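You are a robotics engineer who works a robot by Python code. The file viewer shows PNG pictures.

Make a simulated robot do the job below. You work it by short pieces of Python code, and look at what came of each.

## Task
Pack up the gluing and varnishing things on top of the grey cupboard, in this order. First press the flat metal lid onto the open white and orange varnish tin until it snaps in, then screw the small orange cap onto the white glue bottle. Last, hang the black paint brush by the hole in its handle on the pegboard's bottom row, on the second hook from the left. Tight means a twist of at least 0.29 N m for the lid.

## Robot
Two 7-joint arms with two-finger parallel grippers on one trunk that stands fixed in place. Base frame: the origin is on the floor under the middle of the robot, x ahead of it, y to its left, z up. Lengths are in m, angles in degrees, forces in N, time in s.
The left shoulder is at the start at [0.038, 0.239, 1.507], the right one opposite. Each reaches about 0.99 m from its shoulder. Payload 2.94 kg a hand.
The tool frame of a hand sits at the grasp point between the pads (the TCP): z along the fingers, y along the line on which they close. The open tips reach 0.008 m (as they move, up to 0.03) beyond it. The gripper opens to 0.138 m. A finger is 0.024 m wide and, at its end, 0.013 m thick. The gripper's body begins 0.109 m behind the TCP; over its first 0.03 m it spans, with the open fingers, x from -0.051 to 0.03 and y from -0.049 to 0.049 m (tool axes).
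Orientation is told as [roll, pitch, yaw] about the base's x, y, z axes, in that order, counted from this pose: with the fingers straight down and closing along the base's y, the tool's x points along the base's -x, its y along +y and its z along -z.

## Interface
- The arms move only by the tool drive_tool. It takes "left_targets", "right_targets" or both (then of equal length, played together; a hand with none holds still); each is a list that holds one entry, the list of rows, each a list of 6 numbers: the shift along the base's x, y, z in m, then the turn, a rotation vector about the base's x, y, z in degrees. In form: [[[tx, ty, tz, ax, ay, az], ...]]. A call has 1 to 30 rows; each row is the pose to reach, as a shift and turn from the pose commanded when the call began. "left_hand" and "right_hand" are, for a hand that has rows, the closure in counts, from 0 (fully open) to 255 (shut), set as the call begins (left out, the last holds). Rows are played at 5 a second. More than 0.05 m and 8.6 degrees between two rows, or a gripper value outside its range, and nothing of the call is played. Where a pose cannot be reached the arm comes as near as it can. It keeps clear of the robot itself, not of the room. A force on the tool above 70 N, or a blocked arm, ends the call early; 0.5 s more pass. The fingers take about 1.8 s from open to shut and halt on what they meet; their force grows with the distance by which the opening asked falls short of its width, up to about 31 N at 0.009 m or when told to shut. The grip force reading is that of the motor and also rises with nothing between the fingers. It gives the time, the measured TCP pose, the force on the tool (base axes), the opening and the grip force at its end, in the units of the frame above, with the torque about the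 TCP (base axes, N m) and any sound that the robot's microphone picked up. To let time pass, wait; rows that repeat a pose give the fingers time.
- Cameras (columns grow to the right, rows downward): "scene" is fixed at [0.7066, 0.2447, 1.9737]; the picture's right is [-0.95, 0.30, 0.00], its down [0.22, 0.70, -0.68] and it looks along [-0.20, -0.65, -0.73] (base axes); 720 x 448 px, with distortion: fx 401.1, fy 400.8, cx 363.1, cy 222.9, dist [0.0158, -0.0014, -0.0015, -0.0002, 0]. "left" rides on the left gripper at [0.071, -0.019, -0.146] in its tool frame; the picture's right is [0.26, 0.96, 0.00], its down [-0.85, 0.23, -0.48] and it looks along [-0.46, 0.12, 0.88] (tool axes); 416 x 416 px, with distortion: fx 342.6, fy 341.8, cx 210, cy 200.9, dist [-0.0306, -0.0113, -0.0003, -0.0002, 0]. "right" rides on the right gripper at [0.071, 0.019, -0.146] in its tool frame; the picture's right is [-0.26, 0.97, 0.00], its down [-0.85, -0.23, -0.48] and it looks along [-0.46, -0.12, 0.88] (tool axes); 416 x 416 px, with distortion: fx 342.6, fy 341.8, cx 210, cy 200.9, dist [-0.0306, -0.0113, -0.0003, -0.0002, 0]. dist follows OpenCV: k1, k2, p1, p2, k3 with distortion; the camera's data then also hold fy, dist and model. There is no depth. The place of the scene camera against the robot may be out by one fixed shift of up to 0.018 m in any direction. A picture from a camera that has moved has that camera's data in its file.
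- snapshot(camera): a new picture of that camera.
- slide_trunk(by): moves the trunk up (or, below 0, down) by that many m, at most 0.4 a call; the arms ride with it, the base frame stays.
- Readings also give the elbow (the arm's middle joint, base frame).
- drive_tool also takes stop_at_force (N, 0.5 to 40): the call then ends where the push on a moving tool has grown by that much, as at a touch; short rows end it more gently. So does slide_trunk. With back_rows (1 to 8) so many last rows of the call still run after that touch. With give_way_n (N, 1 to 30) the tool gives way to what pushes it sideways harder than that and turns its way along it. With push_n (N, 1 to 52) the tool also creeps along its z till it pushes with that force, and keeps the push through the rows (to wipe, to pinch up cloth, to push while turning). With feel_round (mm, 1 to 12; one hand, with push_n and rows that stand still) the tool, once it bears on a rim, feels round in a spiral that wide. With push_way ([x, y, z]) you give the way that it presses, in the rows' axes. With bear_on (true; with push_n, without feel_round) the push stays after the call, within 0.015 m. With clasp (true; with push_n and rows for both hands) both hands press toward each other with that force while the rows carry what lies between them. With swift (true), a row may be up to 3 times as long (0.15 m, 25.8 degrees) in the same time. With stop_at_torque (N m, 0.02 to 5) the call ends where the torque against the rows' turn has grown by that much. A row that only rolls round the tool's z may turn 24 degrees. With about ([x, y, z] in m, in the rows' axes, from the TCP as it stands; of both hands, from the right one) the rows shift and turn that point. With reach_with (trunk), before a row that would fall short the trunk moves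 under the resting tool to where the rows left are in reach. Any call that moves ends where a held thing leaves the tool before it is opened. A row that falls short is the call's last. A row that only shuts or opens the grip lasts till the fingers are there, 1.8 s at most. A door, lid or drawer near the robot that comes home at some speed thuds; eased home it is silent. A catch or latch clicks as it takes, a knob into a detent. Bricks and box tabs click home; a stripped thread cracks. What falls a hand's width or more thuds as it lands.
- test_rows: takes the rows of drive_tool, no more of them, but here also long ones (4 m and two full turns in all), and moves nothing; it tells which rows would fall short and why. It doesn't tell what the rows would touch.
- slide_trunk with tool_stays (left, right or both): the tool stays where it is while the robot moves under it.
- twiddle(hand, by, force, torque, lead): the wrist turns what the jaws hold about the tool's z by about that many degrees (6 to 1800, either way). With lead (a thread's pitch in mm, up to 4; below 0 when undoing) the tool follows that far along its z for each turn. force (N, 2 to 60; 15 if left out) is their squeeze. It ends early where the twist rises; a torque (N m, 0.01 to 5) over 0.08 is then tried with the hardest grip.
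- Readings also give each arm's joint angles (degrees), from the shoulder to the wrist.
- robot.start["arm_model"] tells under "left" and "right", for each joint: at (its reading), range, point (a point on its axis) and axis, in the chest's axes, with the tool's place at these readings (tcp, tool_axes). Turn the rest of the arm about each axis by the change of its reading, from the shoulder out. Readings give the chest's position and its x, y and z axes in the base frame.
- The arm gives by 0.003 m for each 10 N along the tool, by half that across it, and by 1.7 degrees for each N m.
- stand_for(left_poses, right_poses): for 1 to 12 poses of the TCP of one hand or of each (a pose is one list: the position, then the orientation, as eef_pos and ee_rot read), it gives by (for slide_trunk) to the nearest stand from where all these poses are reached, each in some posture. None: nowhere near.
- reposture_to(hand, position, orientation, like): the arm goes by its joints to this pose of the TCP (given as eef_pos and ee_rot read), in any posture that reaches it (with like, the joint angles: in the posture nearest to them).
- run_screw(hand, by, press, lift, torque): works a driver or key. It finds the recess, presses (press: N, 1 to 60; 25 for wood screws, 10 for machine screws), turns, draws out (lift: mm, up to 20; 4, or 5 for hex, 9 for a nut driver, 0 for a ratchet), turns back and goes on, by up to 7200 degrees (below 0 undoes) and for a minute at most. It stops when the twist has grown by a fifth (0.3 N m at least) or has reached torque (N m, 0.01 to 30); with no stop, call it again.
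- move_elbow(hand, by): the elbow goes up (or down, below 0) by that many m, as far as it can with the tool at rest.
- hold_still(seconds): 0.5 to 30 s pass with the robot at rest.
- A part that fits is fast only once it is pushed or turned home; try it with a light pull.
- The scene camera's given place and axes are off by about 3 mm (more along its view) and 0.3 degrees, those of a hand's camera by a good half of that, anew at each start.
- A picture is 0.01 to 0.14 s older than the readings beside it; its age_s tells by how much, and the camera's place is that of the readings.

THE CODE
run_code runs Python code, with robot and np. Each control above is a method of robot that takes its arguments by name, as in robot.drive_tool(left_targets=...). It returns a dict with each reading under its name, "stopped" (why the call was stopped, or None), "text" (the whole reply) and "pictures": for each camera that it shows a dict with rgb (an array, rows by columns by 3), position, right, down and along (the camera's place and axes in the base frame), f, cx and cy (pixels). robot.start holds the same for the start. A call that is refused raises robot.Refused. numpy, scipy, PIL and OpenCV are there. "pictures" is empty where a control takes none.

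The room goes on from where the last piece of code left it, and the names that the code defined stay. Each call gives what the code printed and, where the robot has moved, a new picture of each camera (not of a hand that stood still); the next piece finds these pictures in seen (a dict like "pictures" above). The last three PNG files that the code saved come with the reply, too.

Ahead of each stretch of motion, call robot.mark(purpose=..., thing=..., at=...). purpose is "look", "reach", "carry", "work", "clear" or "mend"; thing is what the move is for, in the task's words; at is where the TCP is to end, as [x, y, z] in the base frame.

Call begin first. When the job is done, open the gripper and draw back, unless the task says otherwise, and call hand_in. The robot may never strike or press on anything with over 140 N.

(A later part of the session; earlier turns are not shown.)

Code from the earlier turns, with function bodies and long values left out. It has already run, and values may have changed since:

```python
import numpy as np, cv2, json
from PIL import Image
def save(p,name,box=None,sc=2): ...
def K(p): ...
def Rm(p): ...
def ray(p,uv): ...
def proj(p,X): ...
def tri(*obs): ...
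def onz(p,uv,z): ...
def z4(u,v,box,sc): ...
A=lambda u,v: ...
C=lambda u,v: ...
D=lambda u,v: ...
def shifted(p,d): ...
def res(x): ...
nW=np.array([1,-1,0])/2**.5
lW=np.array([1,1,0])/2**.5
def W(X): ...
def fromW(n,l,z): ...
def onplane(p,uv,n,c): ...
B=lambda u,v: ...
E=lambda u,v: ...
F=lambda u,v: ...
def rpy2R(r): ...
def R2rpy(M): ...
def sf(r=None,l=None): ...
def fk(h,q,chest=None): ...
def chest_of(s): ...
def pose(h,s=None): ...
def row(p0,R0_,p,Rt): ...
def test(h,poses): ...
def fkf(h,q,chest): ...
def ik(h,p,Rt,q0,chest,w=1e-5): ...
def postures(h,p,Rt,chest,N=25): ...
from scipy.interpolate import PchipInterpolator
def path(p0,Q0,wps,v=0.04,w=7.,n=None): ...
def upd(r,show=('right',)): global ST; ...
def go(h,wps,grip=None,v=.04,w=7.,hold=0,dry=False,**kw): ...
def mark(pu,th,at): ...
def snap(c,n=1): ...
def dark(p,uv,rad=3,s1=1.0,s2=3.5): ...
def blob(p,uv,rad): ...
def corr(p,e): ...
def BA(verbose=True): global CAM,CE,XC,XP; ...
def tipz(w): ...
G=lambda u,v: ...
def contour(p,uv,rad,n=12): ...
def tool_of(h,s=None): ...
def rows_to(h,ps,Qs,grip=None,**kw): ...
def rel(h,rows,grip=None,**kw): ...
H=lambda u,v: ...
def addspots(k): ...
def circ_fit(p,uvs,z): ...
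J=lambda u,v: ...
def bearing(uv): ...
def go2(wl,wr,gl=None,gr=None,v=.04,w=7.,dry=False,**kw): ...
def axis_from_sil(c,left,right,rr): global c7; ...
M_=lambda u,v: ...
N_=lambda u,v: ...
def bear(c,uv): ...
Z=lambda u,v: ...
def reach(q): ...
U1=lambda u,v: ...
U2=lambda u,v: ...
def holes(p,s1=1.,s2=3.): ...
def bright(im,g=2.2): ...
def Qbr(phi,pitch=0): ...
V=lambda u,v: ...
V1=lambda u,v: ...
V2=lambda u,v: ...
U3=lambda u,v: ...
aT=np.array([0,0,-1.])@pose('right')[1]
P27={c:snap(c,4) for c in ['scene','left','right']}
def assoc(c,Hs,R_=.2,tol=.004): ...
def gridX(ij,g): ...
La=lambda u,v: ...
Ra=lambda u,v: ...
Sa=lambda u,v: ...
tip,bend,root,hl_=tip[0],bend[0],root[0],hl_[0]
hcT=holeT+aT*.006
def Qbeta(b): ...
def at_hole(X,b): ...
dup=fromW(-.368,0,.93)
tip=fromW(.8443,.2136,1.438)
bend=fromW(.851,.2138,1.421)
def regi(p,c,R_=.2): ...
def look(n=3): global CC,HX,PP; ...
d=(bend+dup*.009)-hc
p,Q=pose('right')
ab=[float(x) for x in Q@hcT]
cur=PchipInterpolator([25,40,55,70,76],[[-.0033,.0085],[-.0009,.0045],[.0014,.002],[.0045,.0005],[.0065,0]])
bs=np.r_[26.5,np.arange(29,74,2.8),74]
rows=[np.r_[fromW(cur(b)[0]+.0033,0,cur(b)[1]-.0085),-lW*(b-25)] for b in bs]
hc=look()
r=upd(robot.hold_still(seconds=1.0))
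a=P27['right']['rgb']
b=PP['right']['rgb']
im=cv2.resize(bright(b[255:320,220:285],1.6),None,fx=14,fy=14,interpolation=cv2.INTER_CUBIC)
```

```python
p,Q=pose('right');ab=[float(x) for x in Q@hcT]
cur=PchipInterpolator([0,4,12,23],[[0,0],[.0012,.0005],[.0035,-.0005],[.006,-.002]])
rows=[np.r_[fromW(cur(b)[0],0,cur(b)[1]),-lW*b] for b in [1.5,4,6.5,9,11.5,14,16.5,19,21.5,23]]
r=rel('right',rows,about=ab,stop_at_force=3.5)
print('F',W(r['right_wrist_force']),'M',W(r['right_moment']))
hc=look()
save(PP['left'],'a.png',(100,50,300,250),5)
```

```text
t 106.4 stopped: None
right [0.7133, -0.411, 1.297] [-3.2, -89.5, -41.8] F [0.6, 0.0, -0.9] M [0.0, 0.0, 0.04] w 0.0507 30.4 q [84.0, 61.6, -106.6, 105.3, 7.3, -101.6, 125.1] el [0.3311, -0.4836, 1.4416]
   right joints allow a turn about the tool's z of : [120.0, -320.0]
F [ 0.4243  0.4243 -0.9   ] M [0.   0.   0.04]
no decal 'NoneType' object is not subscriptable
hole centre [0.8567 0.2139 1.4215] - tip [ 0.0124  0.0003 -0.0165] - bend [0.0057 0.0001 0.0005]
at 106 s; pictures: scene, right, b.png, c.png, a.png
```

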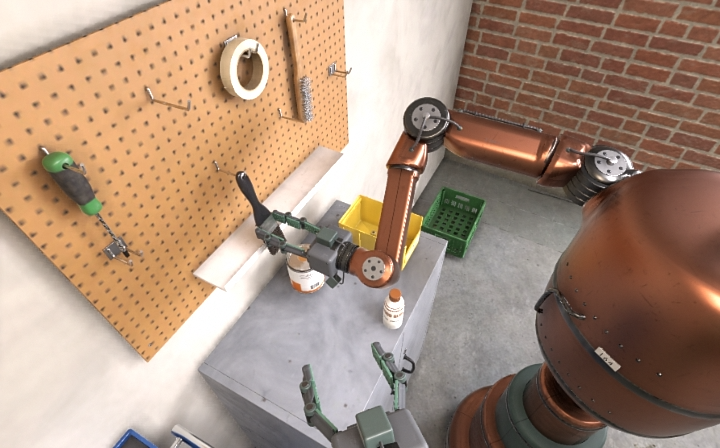

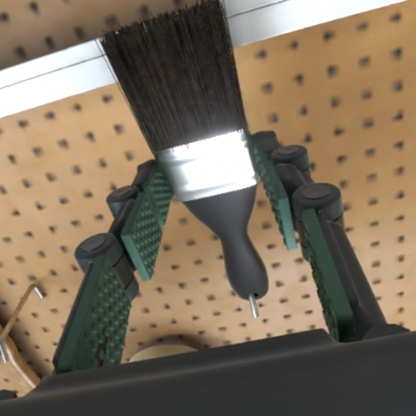

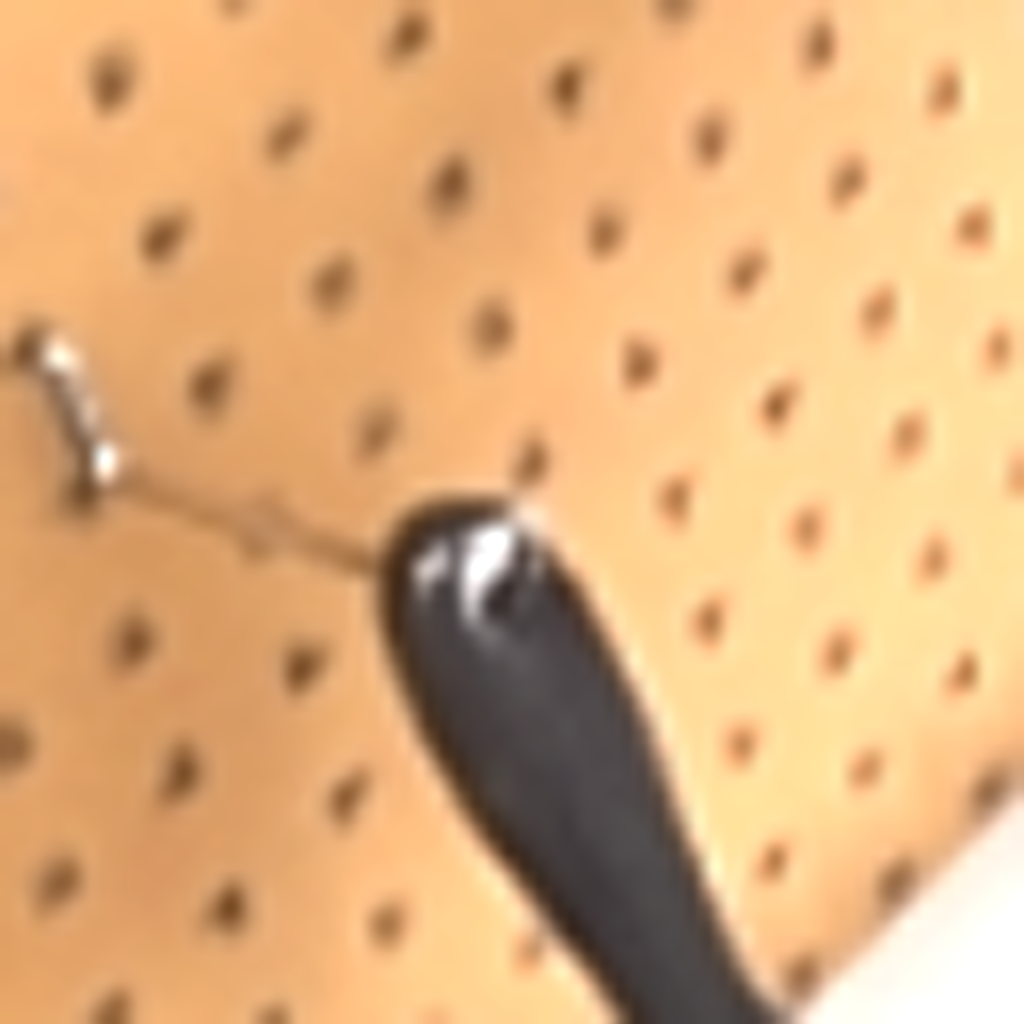

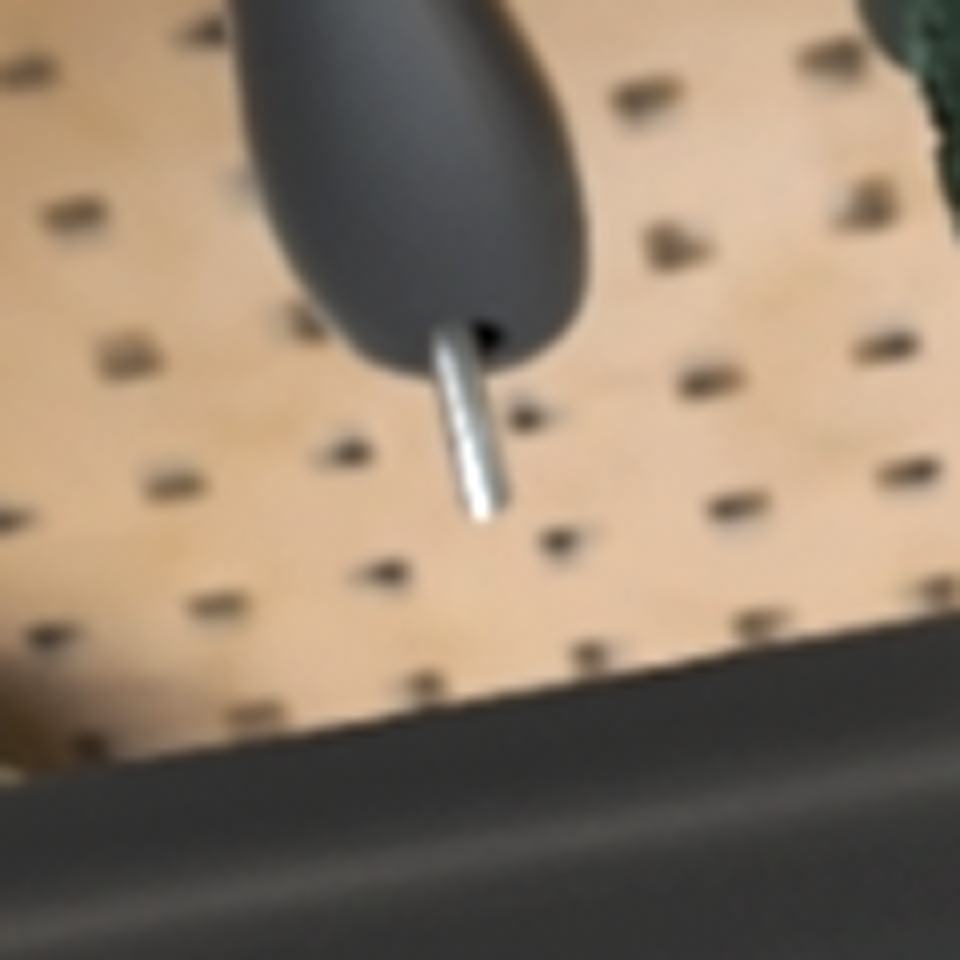

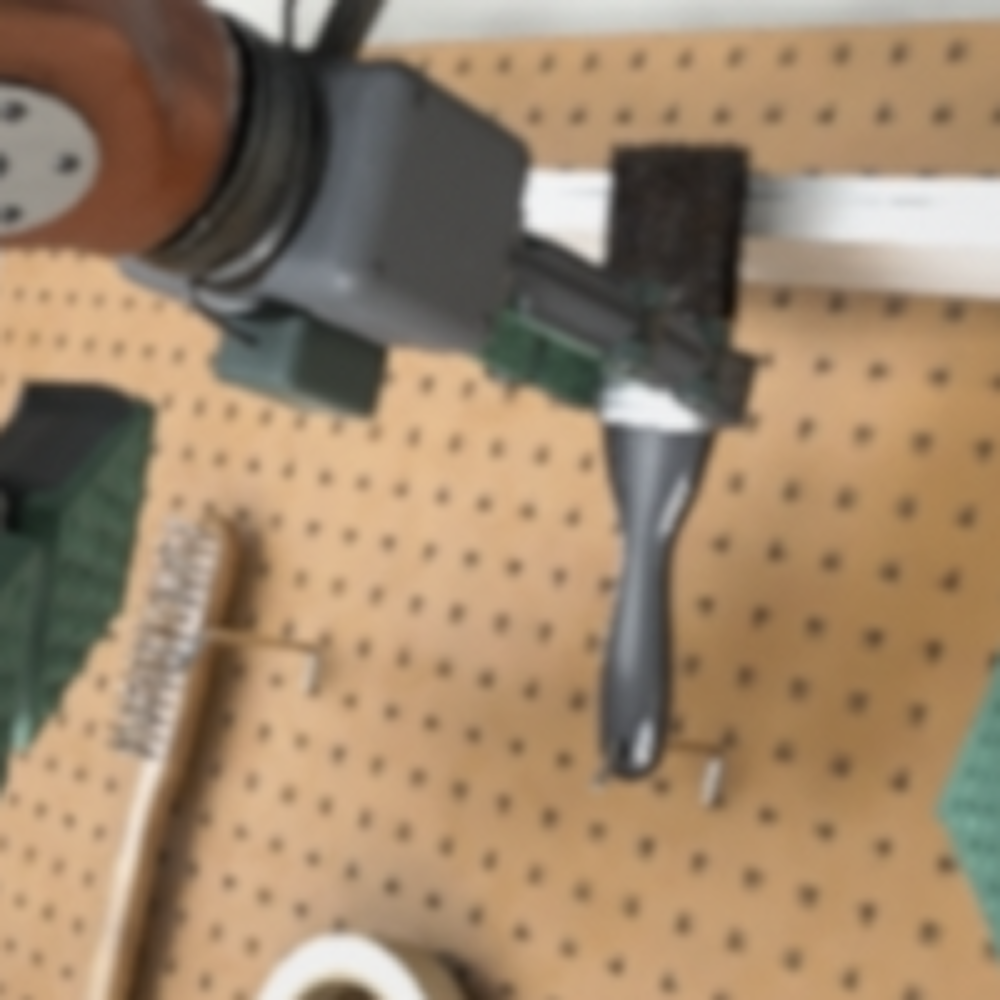

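```python
p,Q=pose('right');ab=[float(x) for x in Q@hcT]
rows=[np.r_[fromW(a,-a*.15,-a*.06),-lW*b] for a,b in [(.002,0),(.004,.3),(.005,.9)]+[(.005,b) for b in np.arange(1.5,6.6,.6)]]
r=rel('right',rows,about=ab,stop_at_force=1.5)
print('F',W(r['right_wrist_force']),'M',W(r['right_moment']))
p,Q=pose('right');print('beta',np.degrees(np.arctan2((Q@aT)@nW,-(Q@aT)[2])),'bristle end',W(p+Q@[.077,0,.0095]))
hc=look()
save(PP['left'],'a.png',(100,50,300,250),5)
```

```text
t 108.5 stopped: stopped in row 8 (right hand): the force on the tool changed by as much as was asked; the commanded pose now lies on the row's line, as far along as the tool got
right [0.7197, -0.4202, 1.294] [-178.4, -87.8, 133.2] F [0.0, 1.1, 0.3] M [0.02, 0.05, 0.04] w 0.0507 29.6 q [82.9, 61.0, -107.6, 102.4, 4.4, -101.1, 125.9] el [0.333, -0.4861, 1.4351]
   right joints allow a turn about the tool's z of : [120.0, -320.0]
   stopped in row 8 (right hand) : the force on the tool changed by as much as was asked; the commanded pose now lies on the row's line, as far along as the tool got
F [-0.7778  0.7778  0.3   ] M [-0.0212  0.0495  0.04  ]
beta 77.69878935841069 bristle end [0.8185 0.2117 1.2174]
decal px [249.6 295.6] seen [0.8563 0.2107 1.4233] [0.001, 0.001] by readings [0.8559 0.2118 1.4225]
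hole centre [0.8622 0.2107 1.422 ] - tip [ 0.0179 -0.0029 -0.016 ] - bend [ 0.0112 -0.0031  0.001 ]
at 109 s; pictures: scene, right, b.png, c.png, a.png
```

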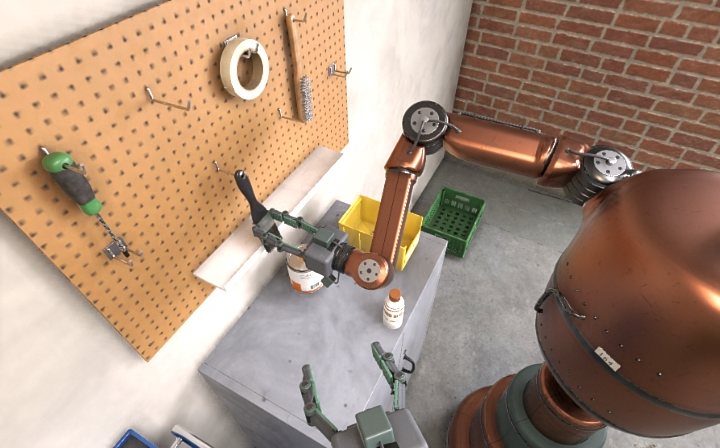

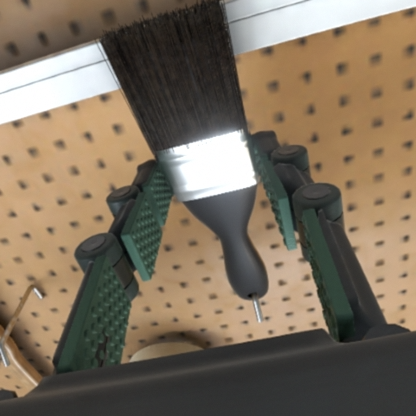

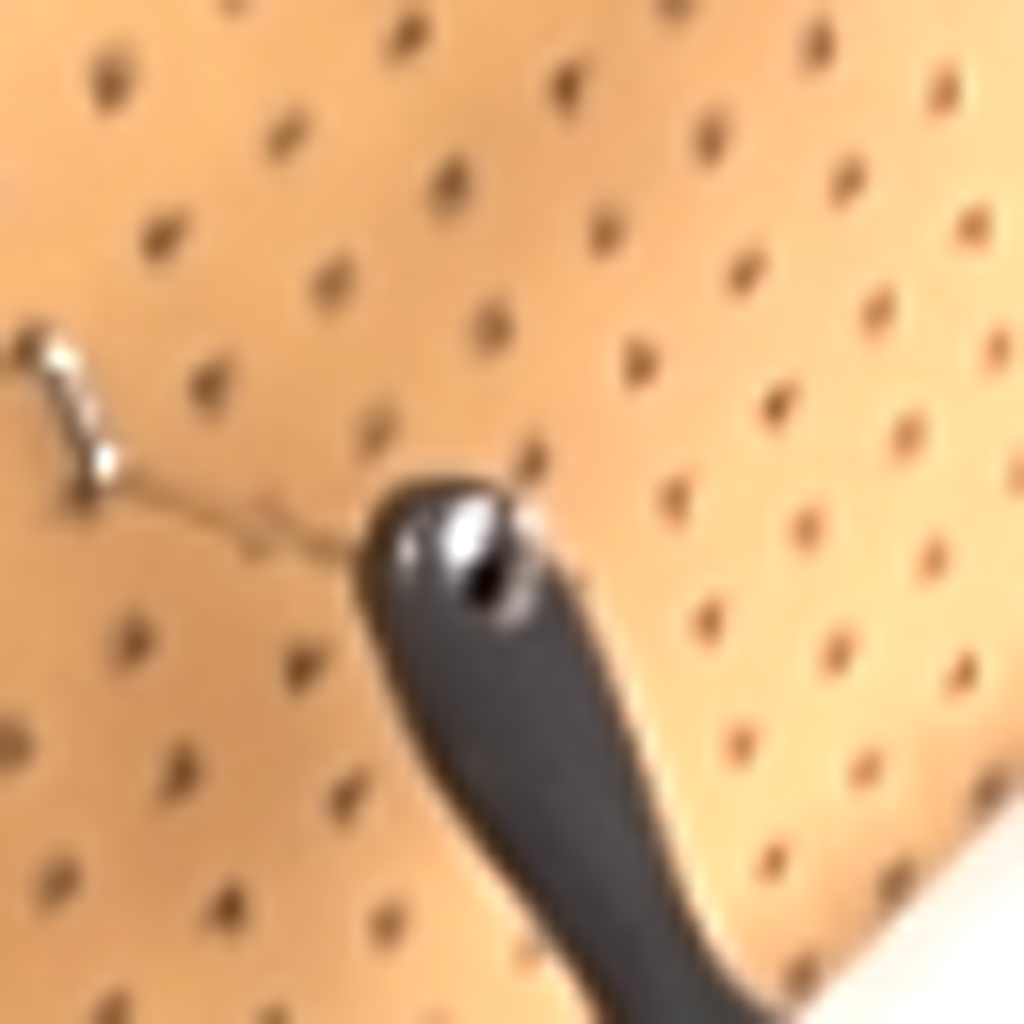

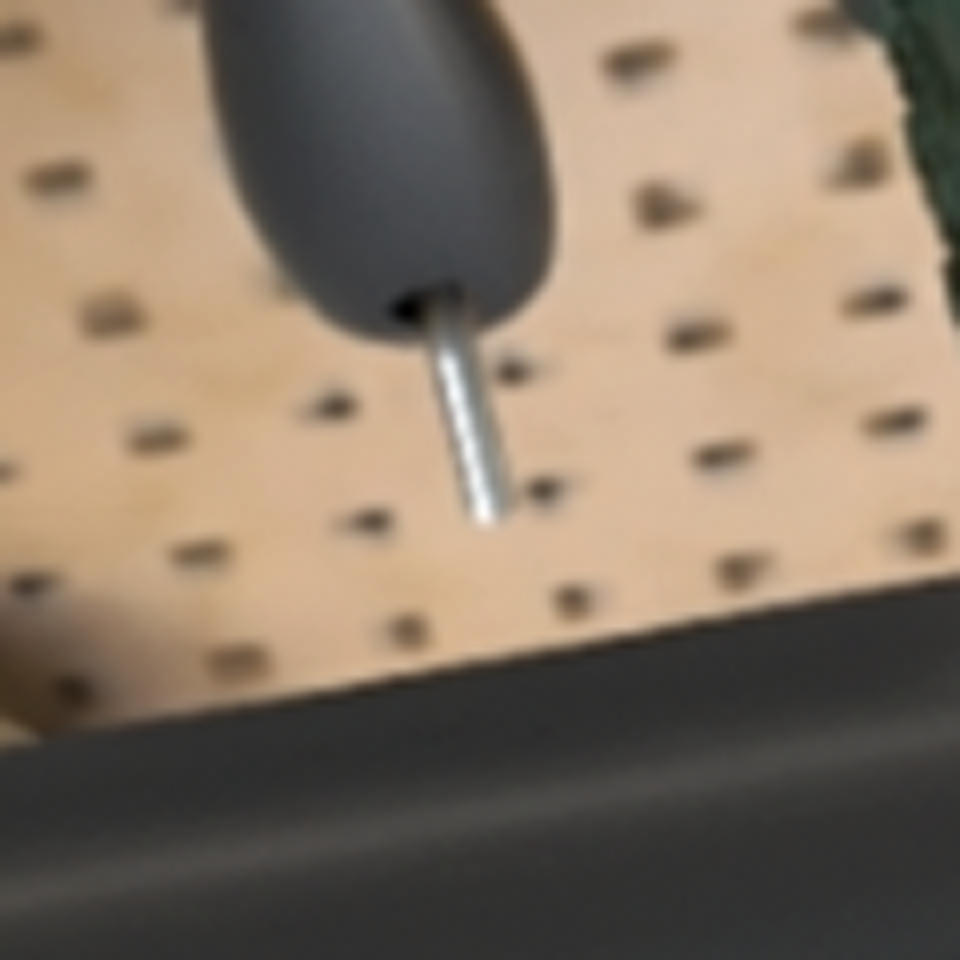

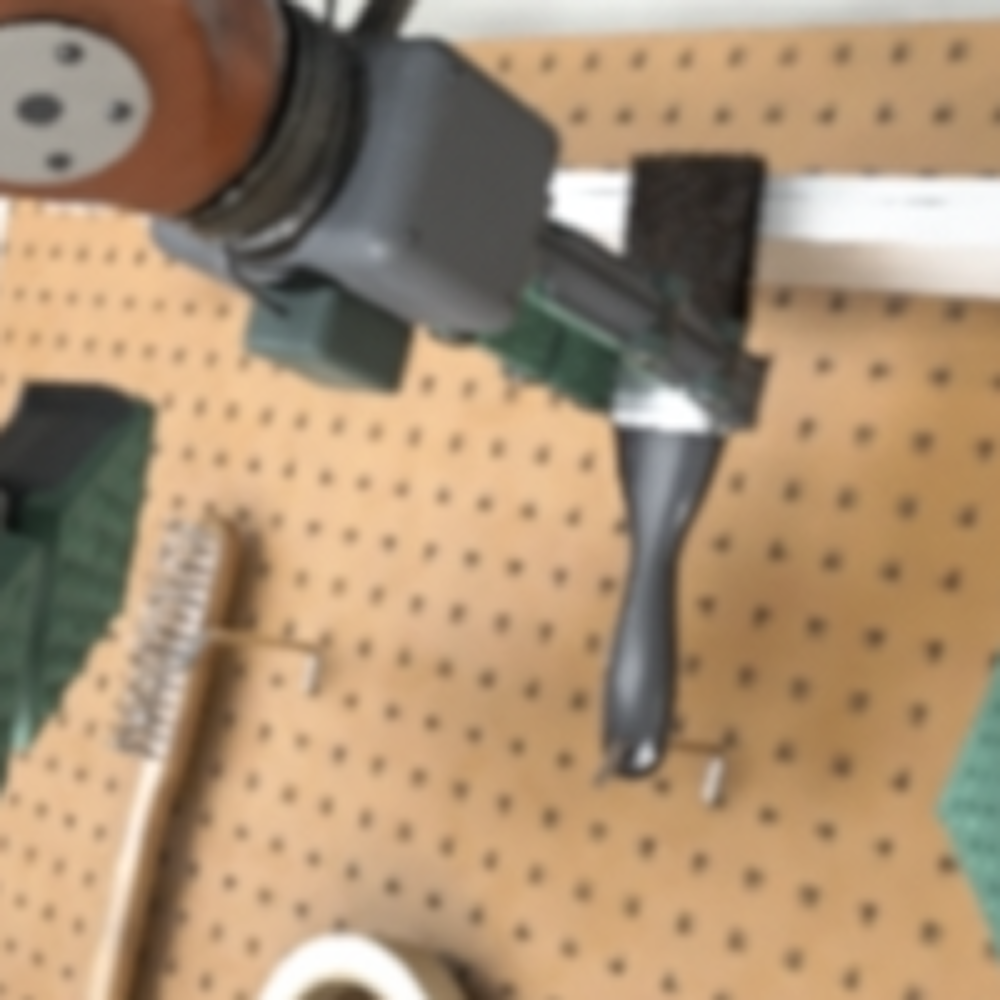

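```python
p,Q=pose('right');e=p-nW*.11
mark('clear','black paint brush',e)
r=rel('right',[[0,0,0]]*2+path(p,Q,[(e,Q)],v=.022),grip=85)
PP={c:snap(c,2) for c in ['scene','left','right']}
save(PP['left'],'a.png',(100,50,300,250),5);save(PP['scene'],'b.png',(190,130,430,350),4.5)
```

```text
t 111.9 stopped: None
right [0.6414, -0.3418, 1.2918] [178.5, -87.0, 136.5] F [0.6, 1.0, 0.6] M [0.01, -0.02, -0.04] w 0.0914 0.0 q [102.0, 51.3, -130.6, 119.6, 23.2, -115.3, 147.1] el [0.3657, -0.4094, 1.5161]
   right joints allow a turn about the tool's z of : [20.0, -330.0]
at 112 s; pictures: scene, right, a.png, b.png
```

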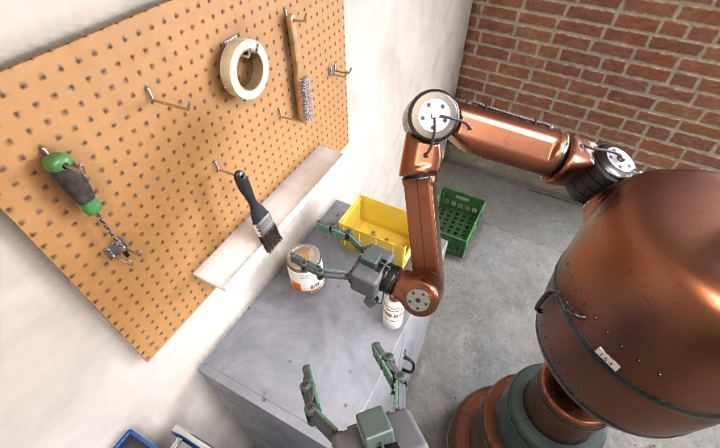

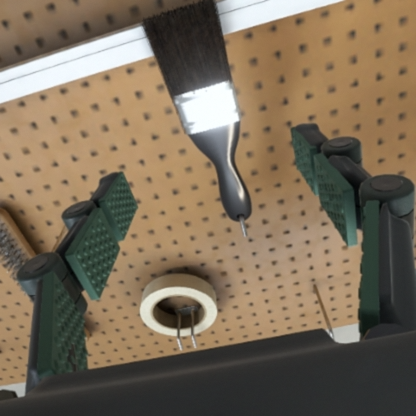

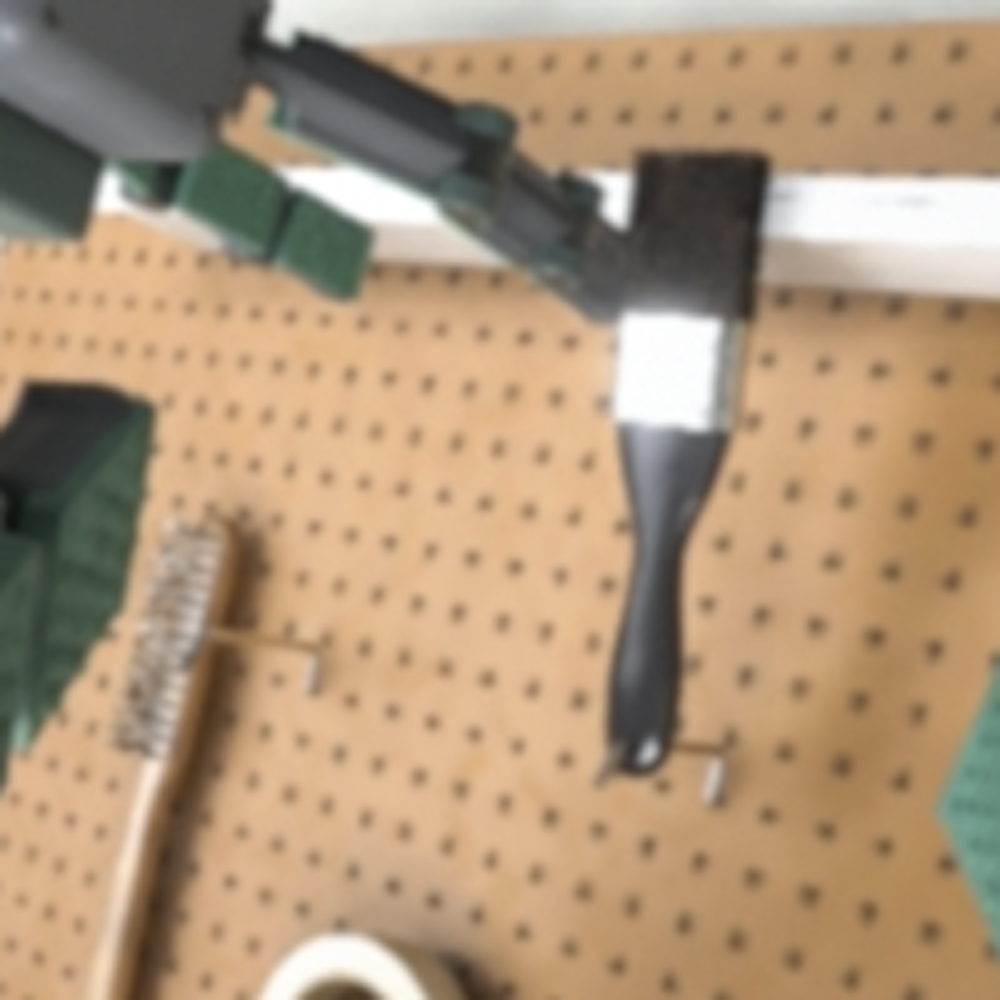

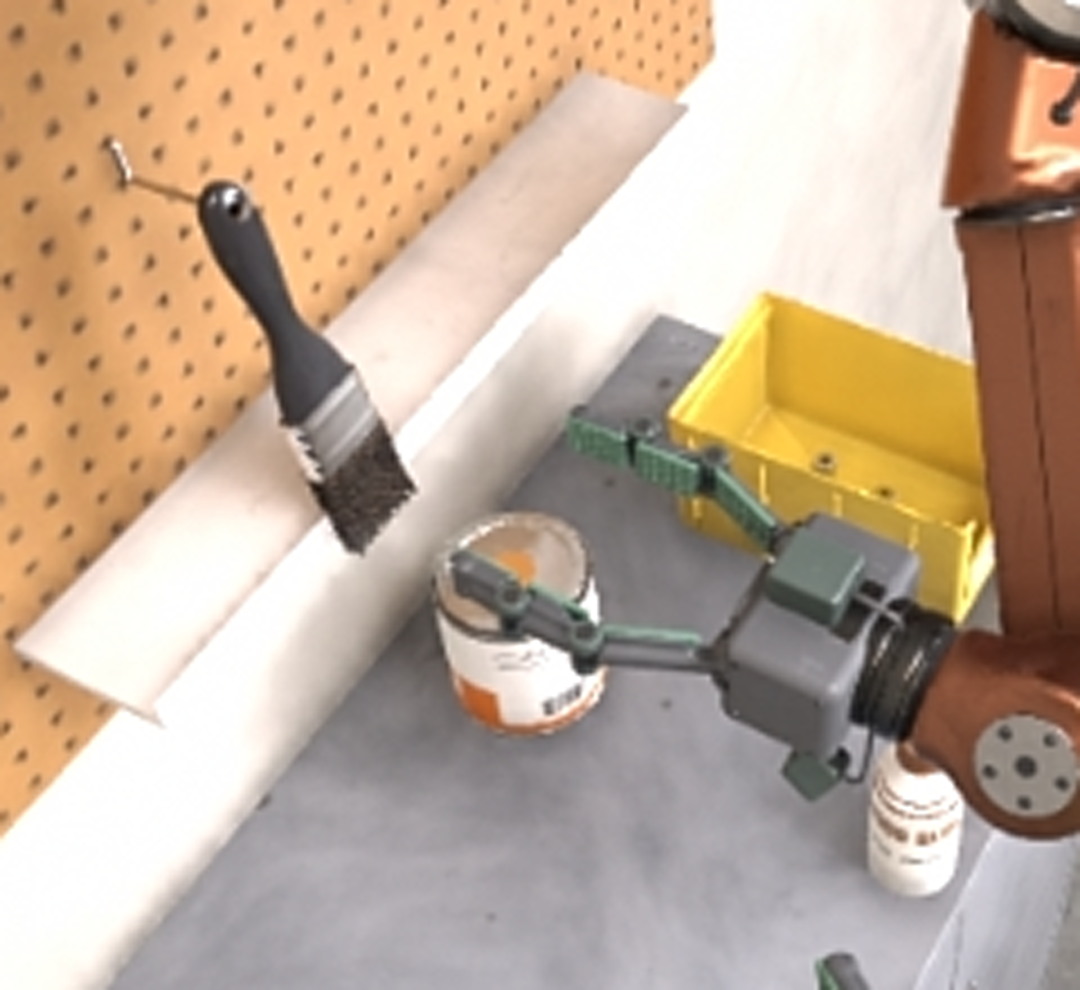

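```python
r=upd(robot.hold_still(seconds=4))
PQ={c:snap(c,2) for c in ['scene','left','right']}
save(np.hstack([PP['right']['rgb'][0:260,130:280],PQ['right']['rgb'][0:260,130:280]]),'a.png',None,4)
save(np.hstack([PP['left']['rgb'][175:220,205:255],PQ['left']['rgb'][175:220,205:255]]),'b.png',None,12)
```

```text
t 115.9 stopped: None
right [0.6418, -0.3422, 1.2922] [178.0, -87.0, 137.0] F [0.2, -0.2, -0.3] M [-0.01, 0.05, 0.01] w 0.0914 0.0 q [102.0, 51.4, -130.4, 119.6, 23.3, -115.2, 147.0] el [0.3646, -0.4109, 1.5142]
   left_mean force : [0.14, -0.01, 0.02]
   right_mean force : [-0.1, 0.13, -0.01]
at 116 s; pictures: scene, a.png, b.png
```

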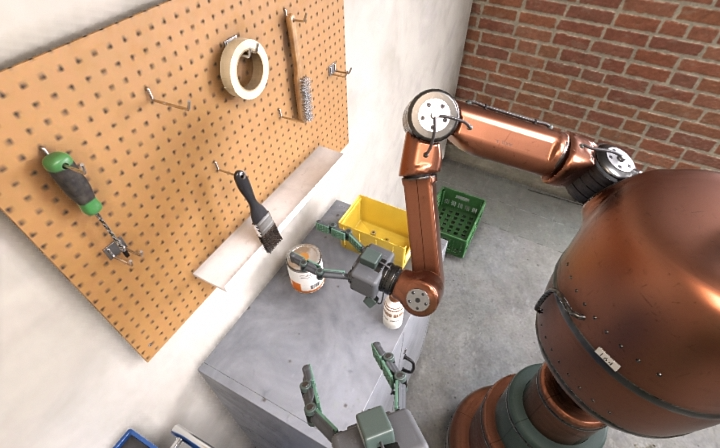

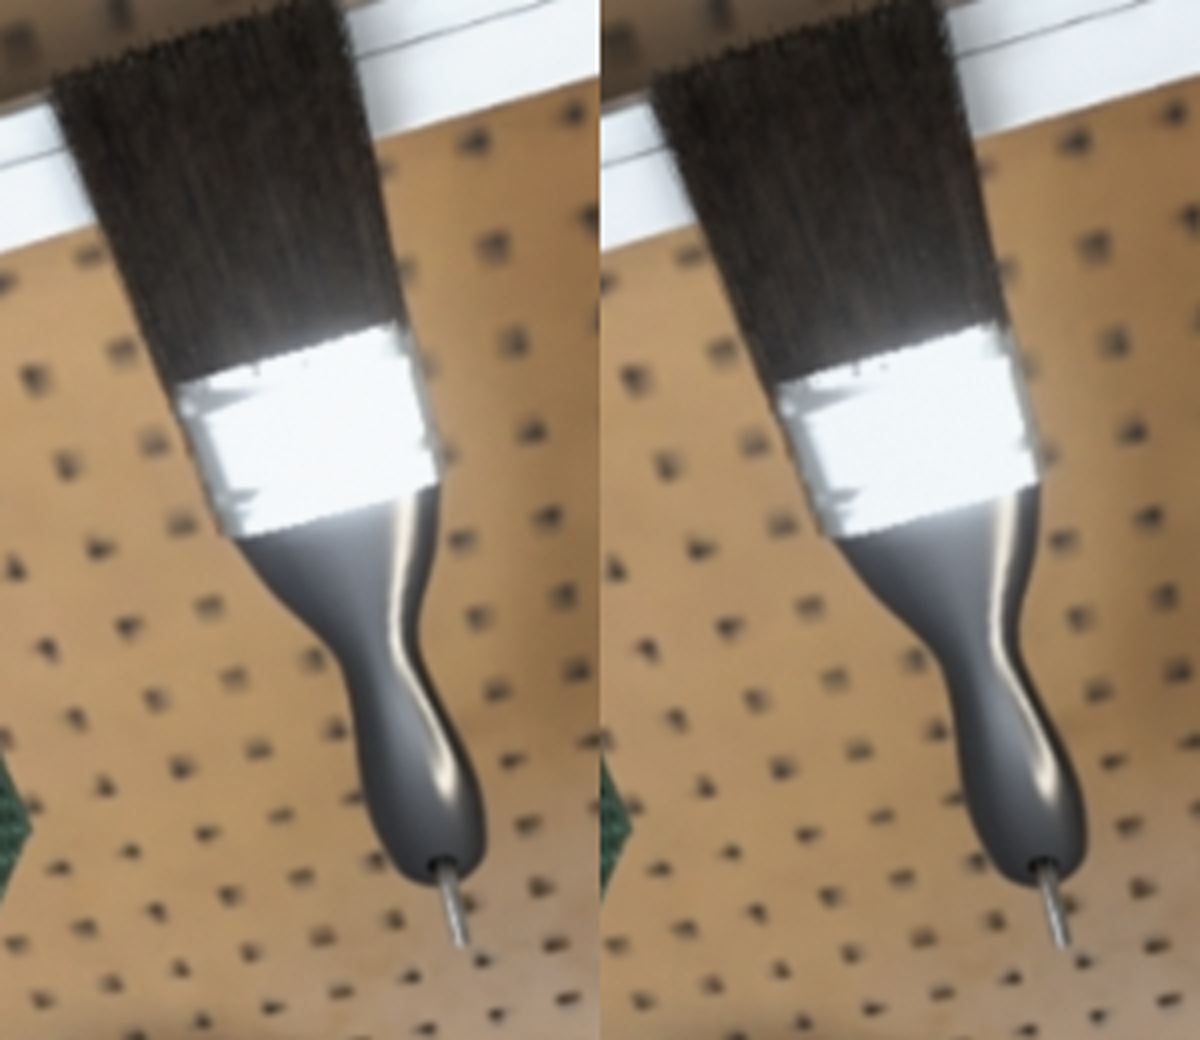

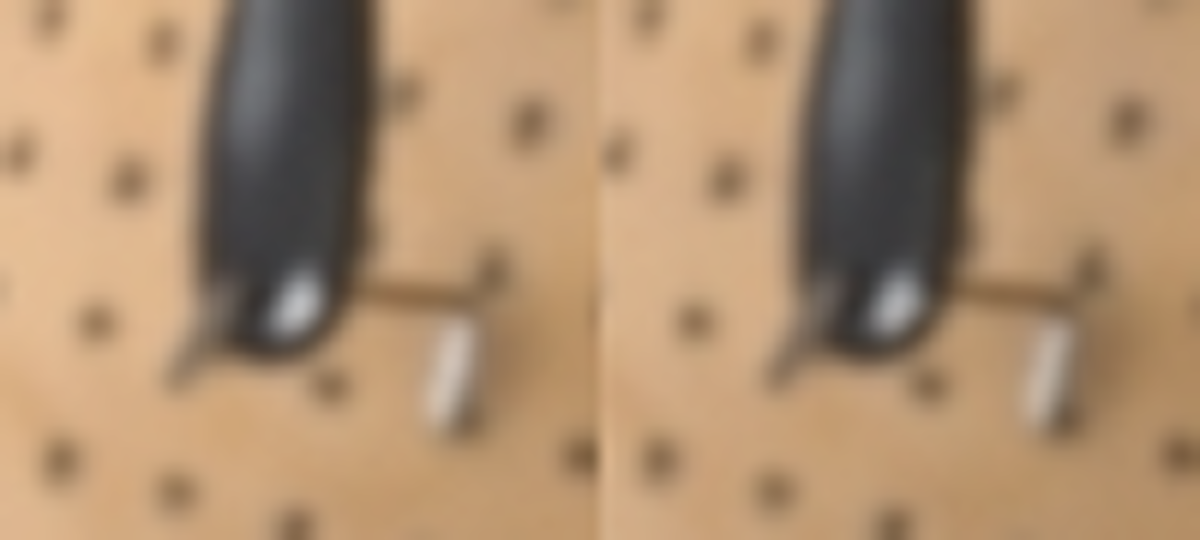

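Request:
hand_in()

```text
Handed in.
```

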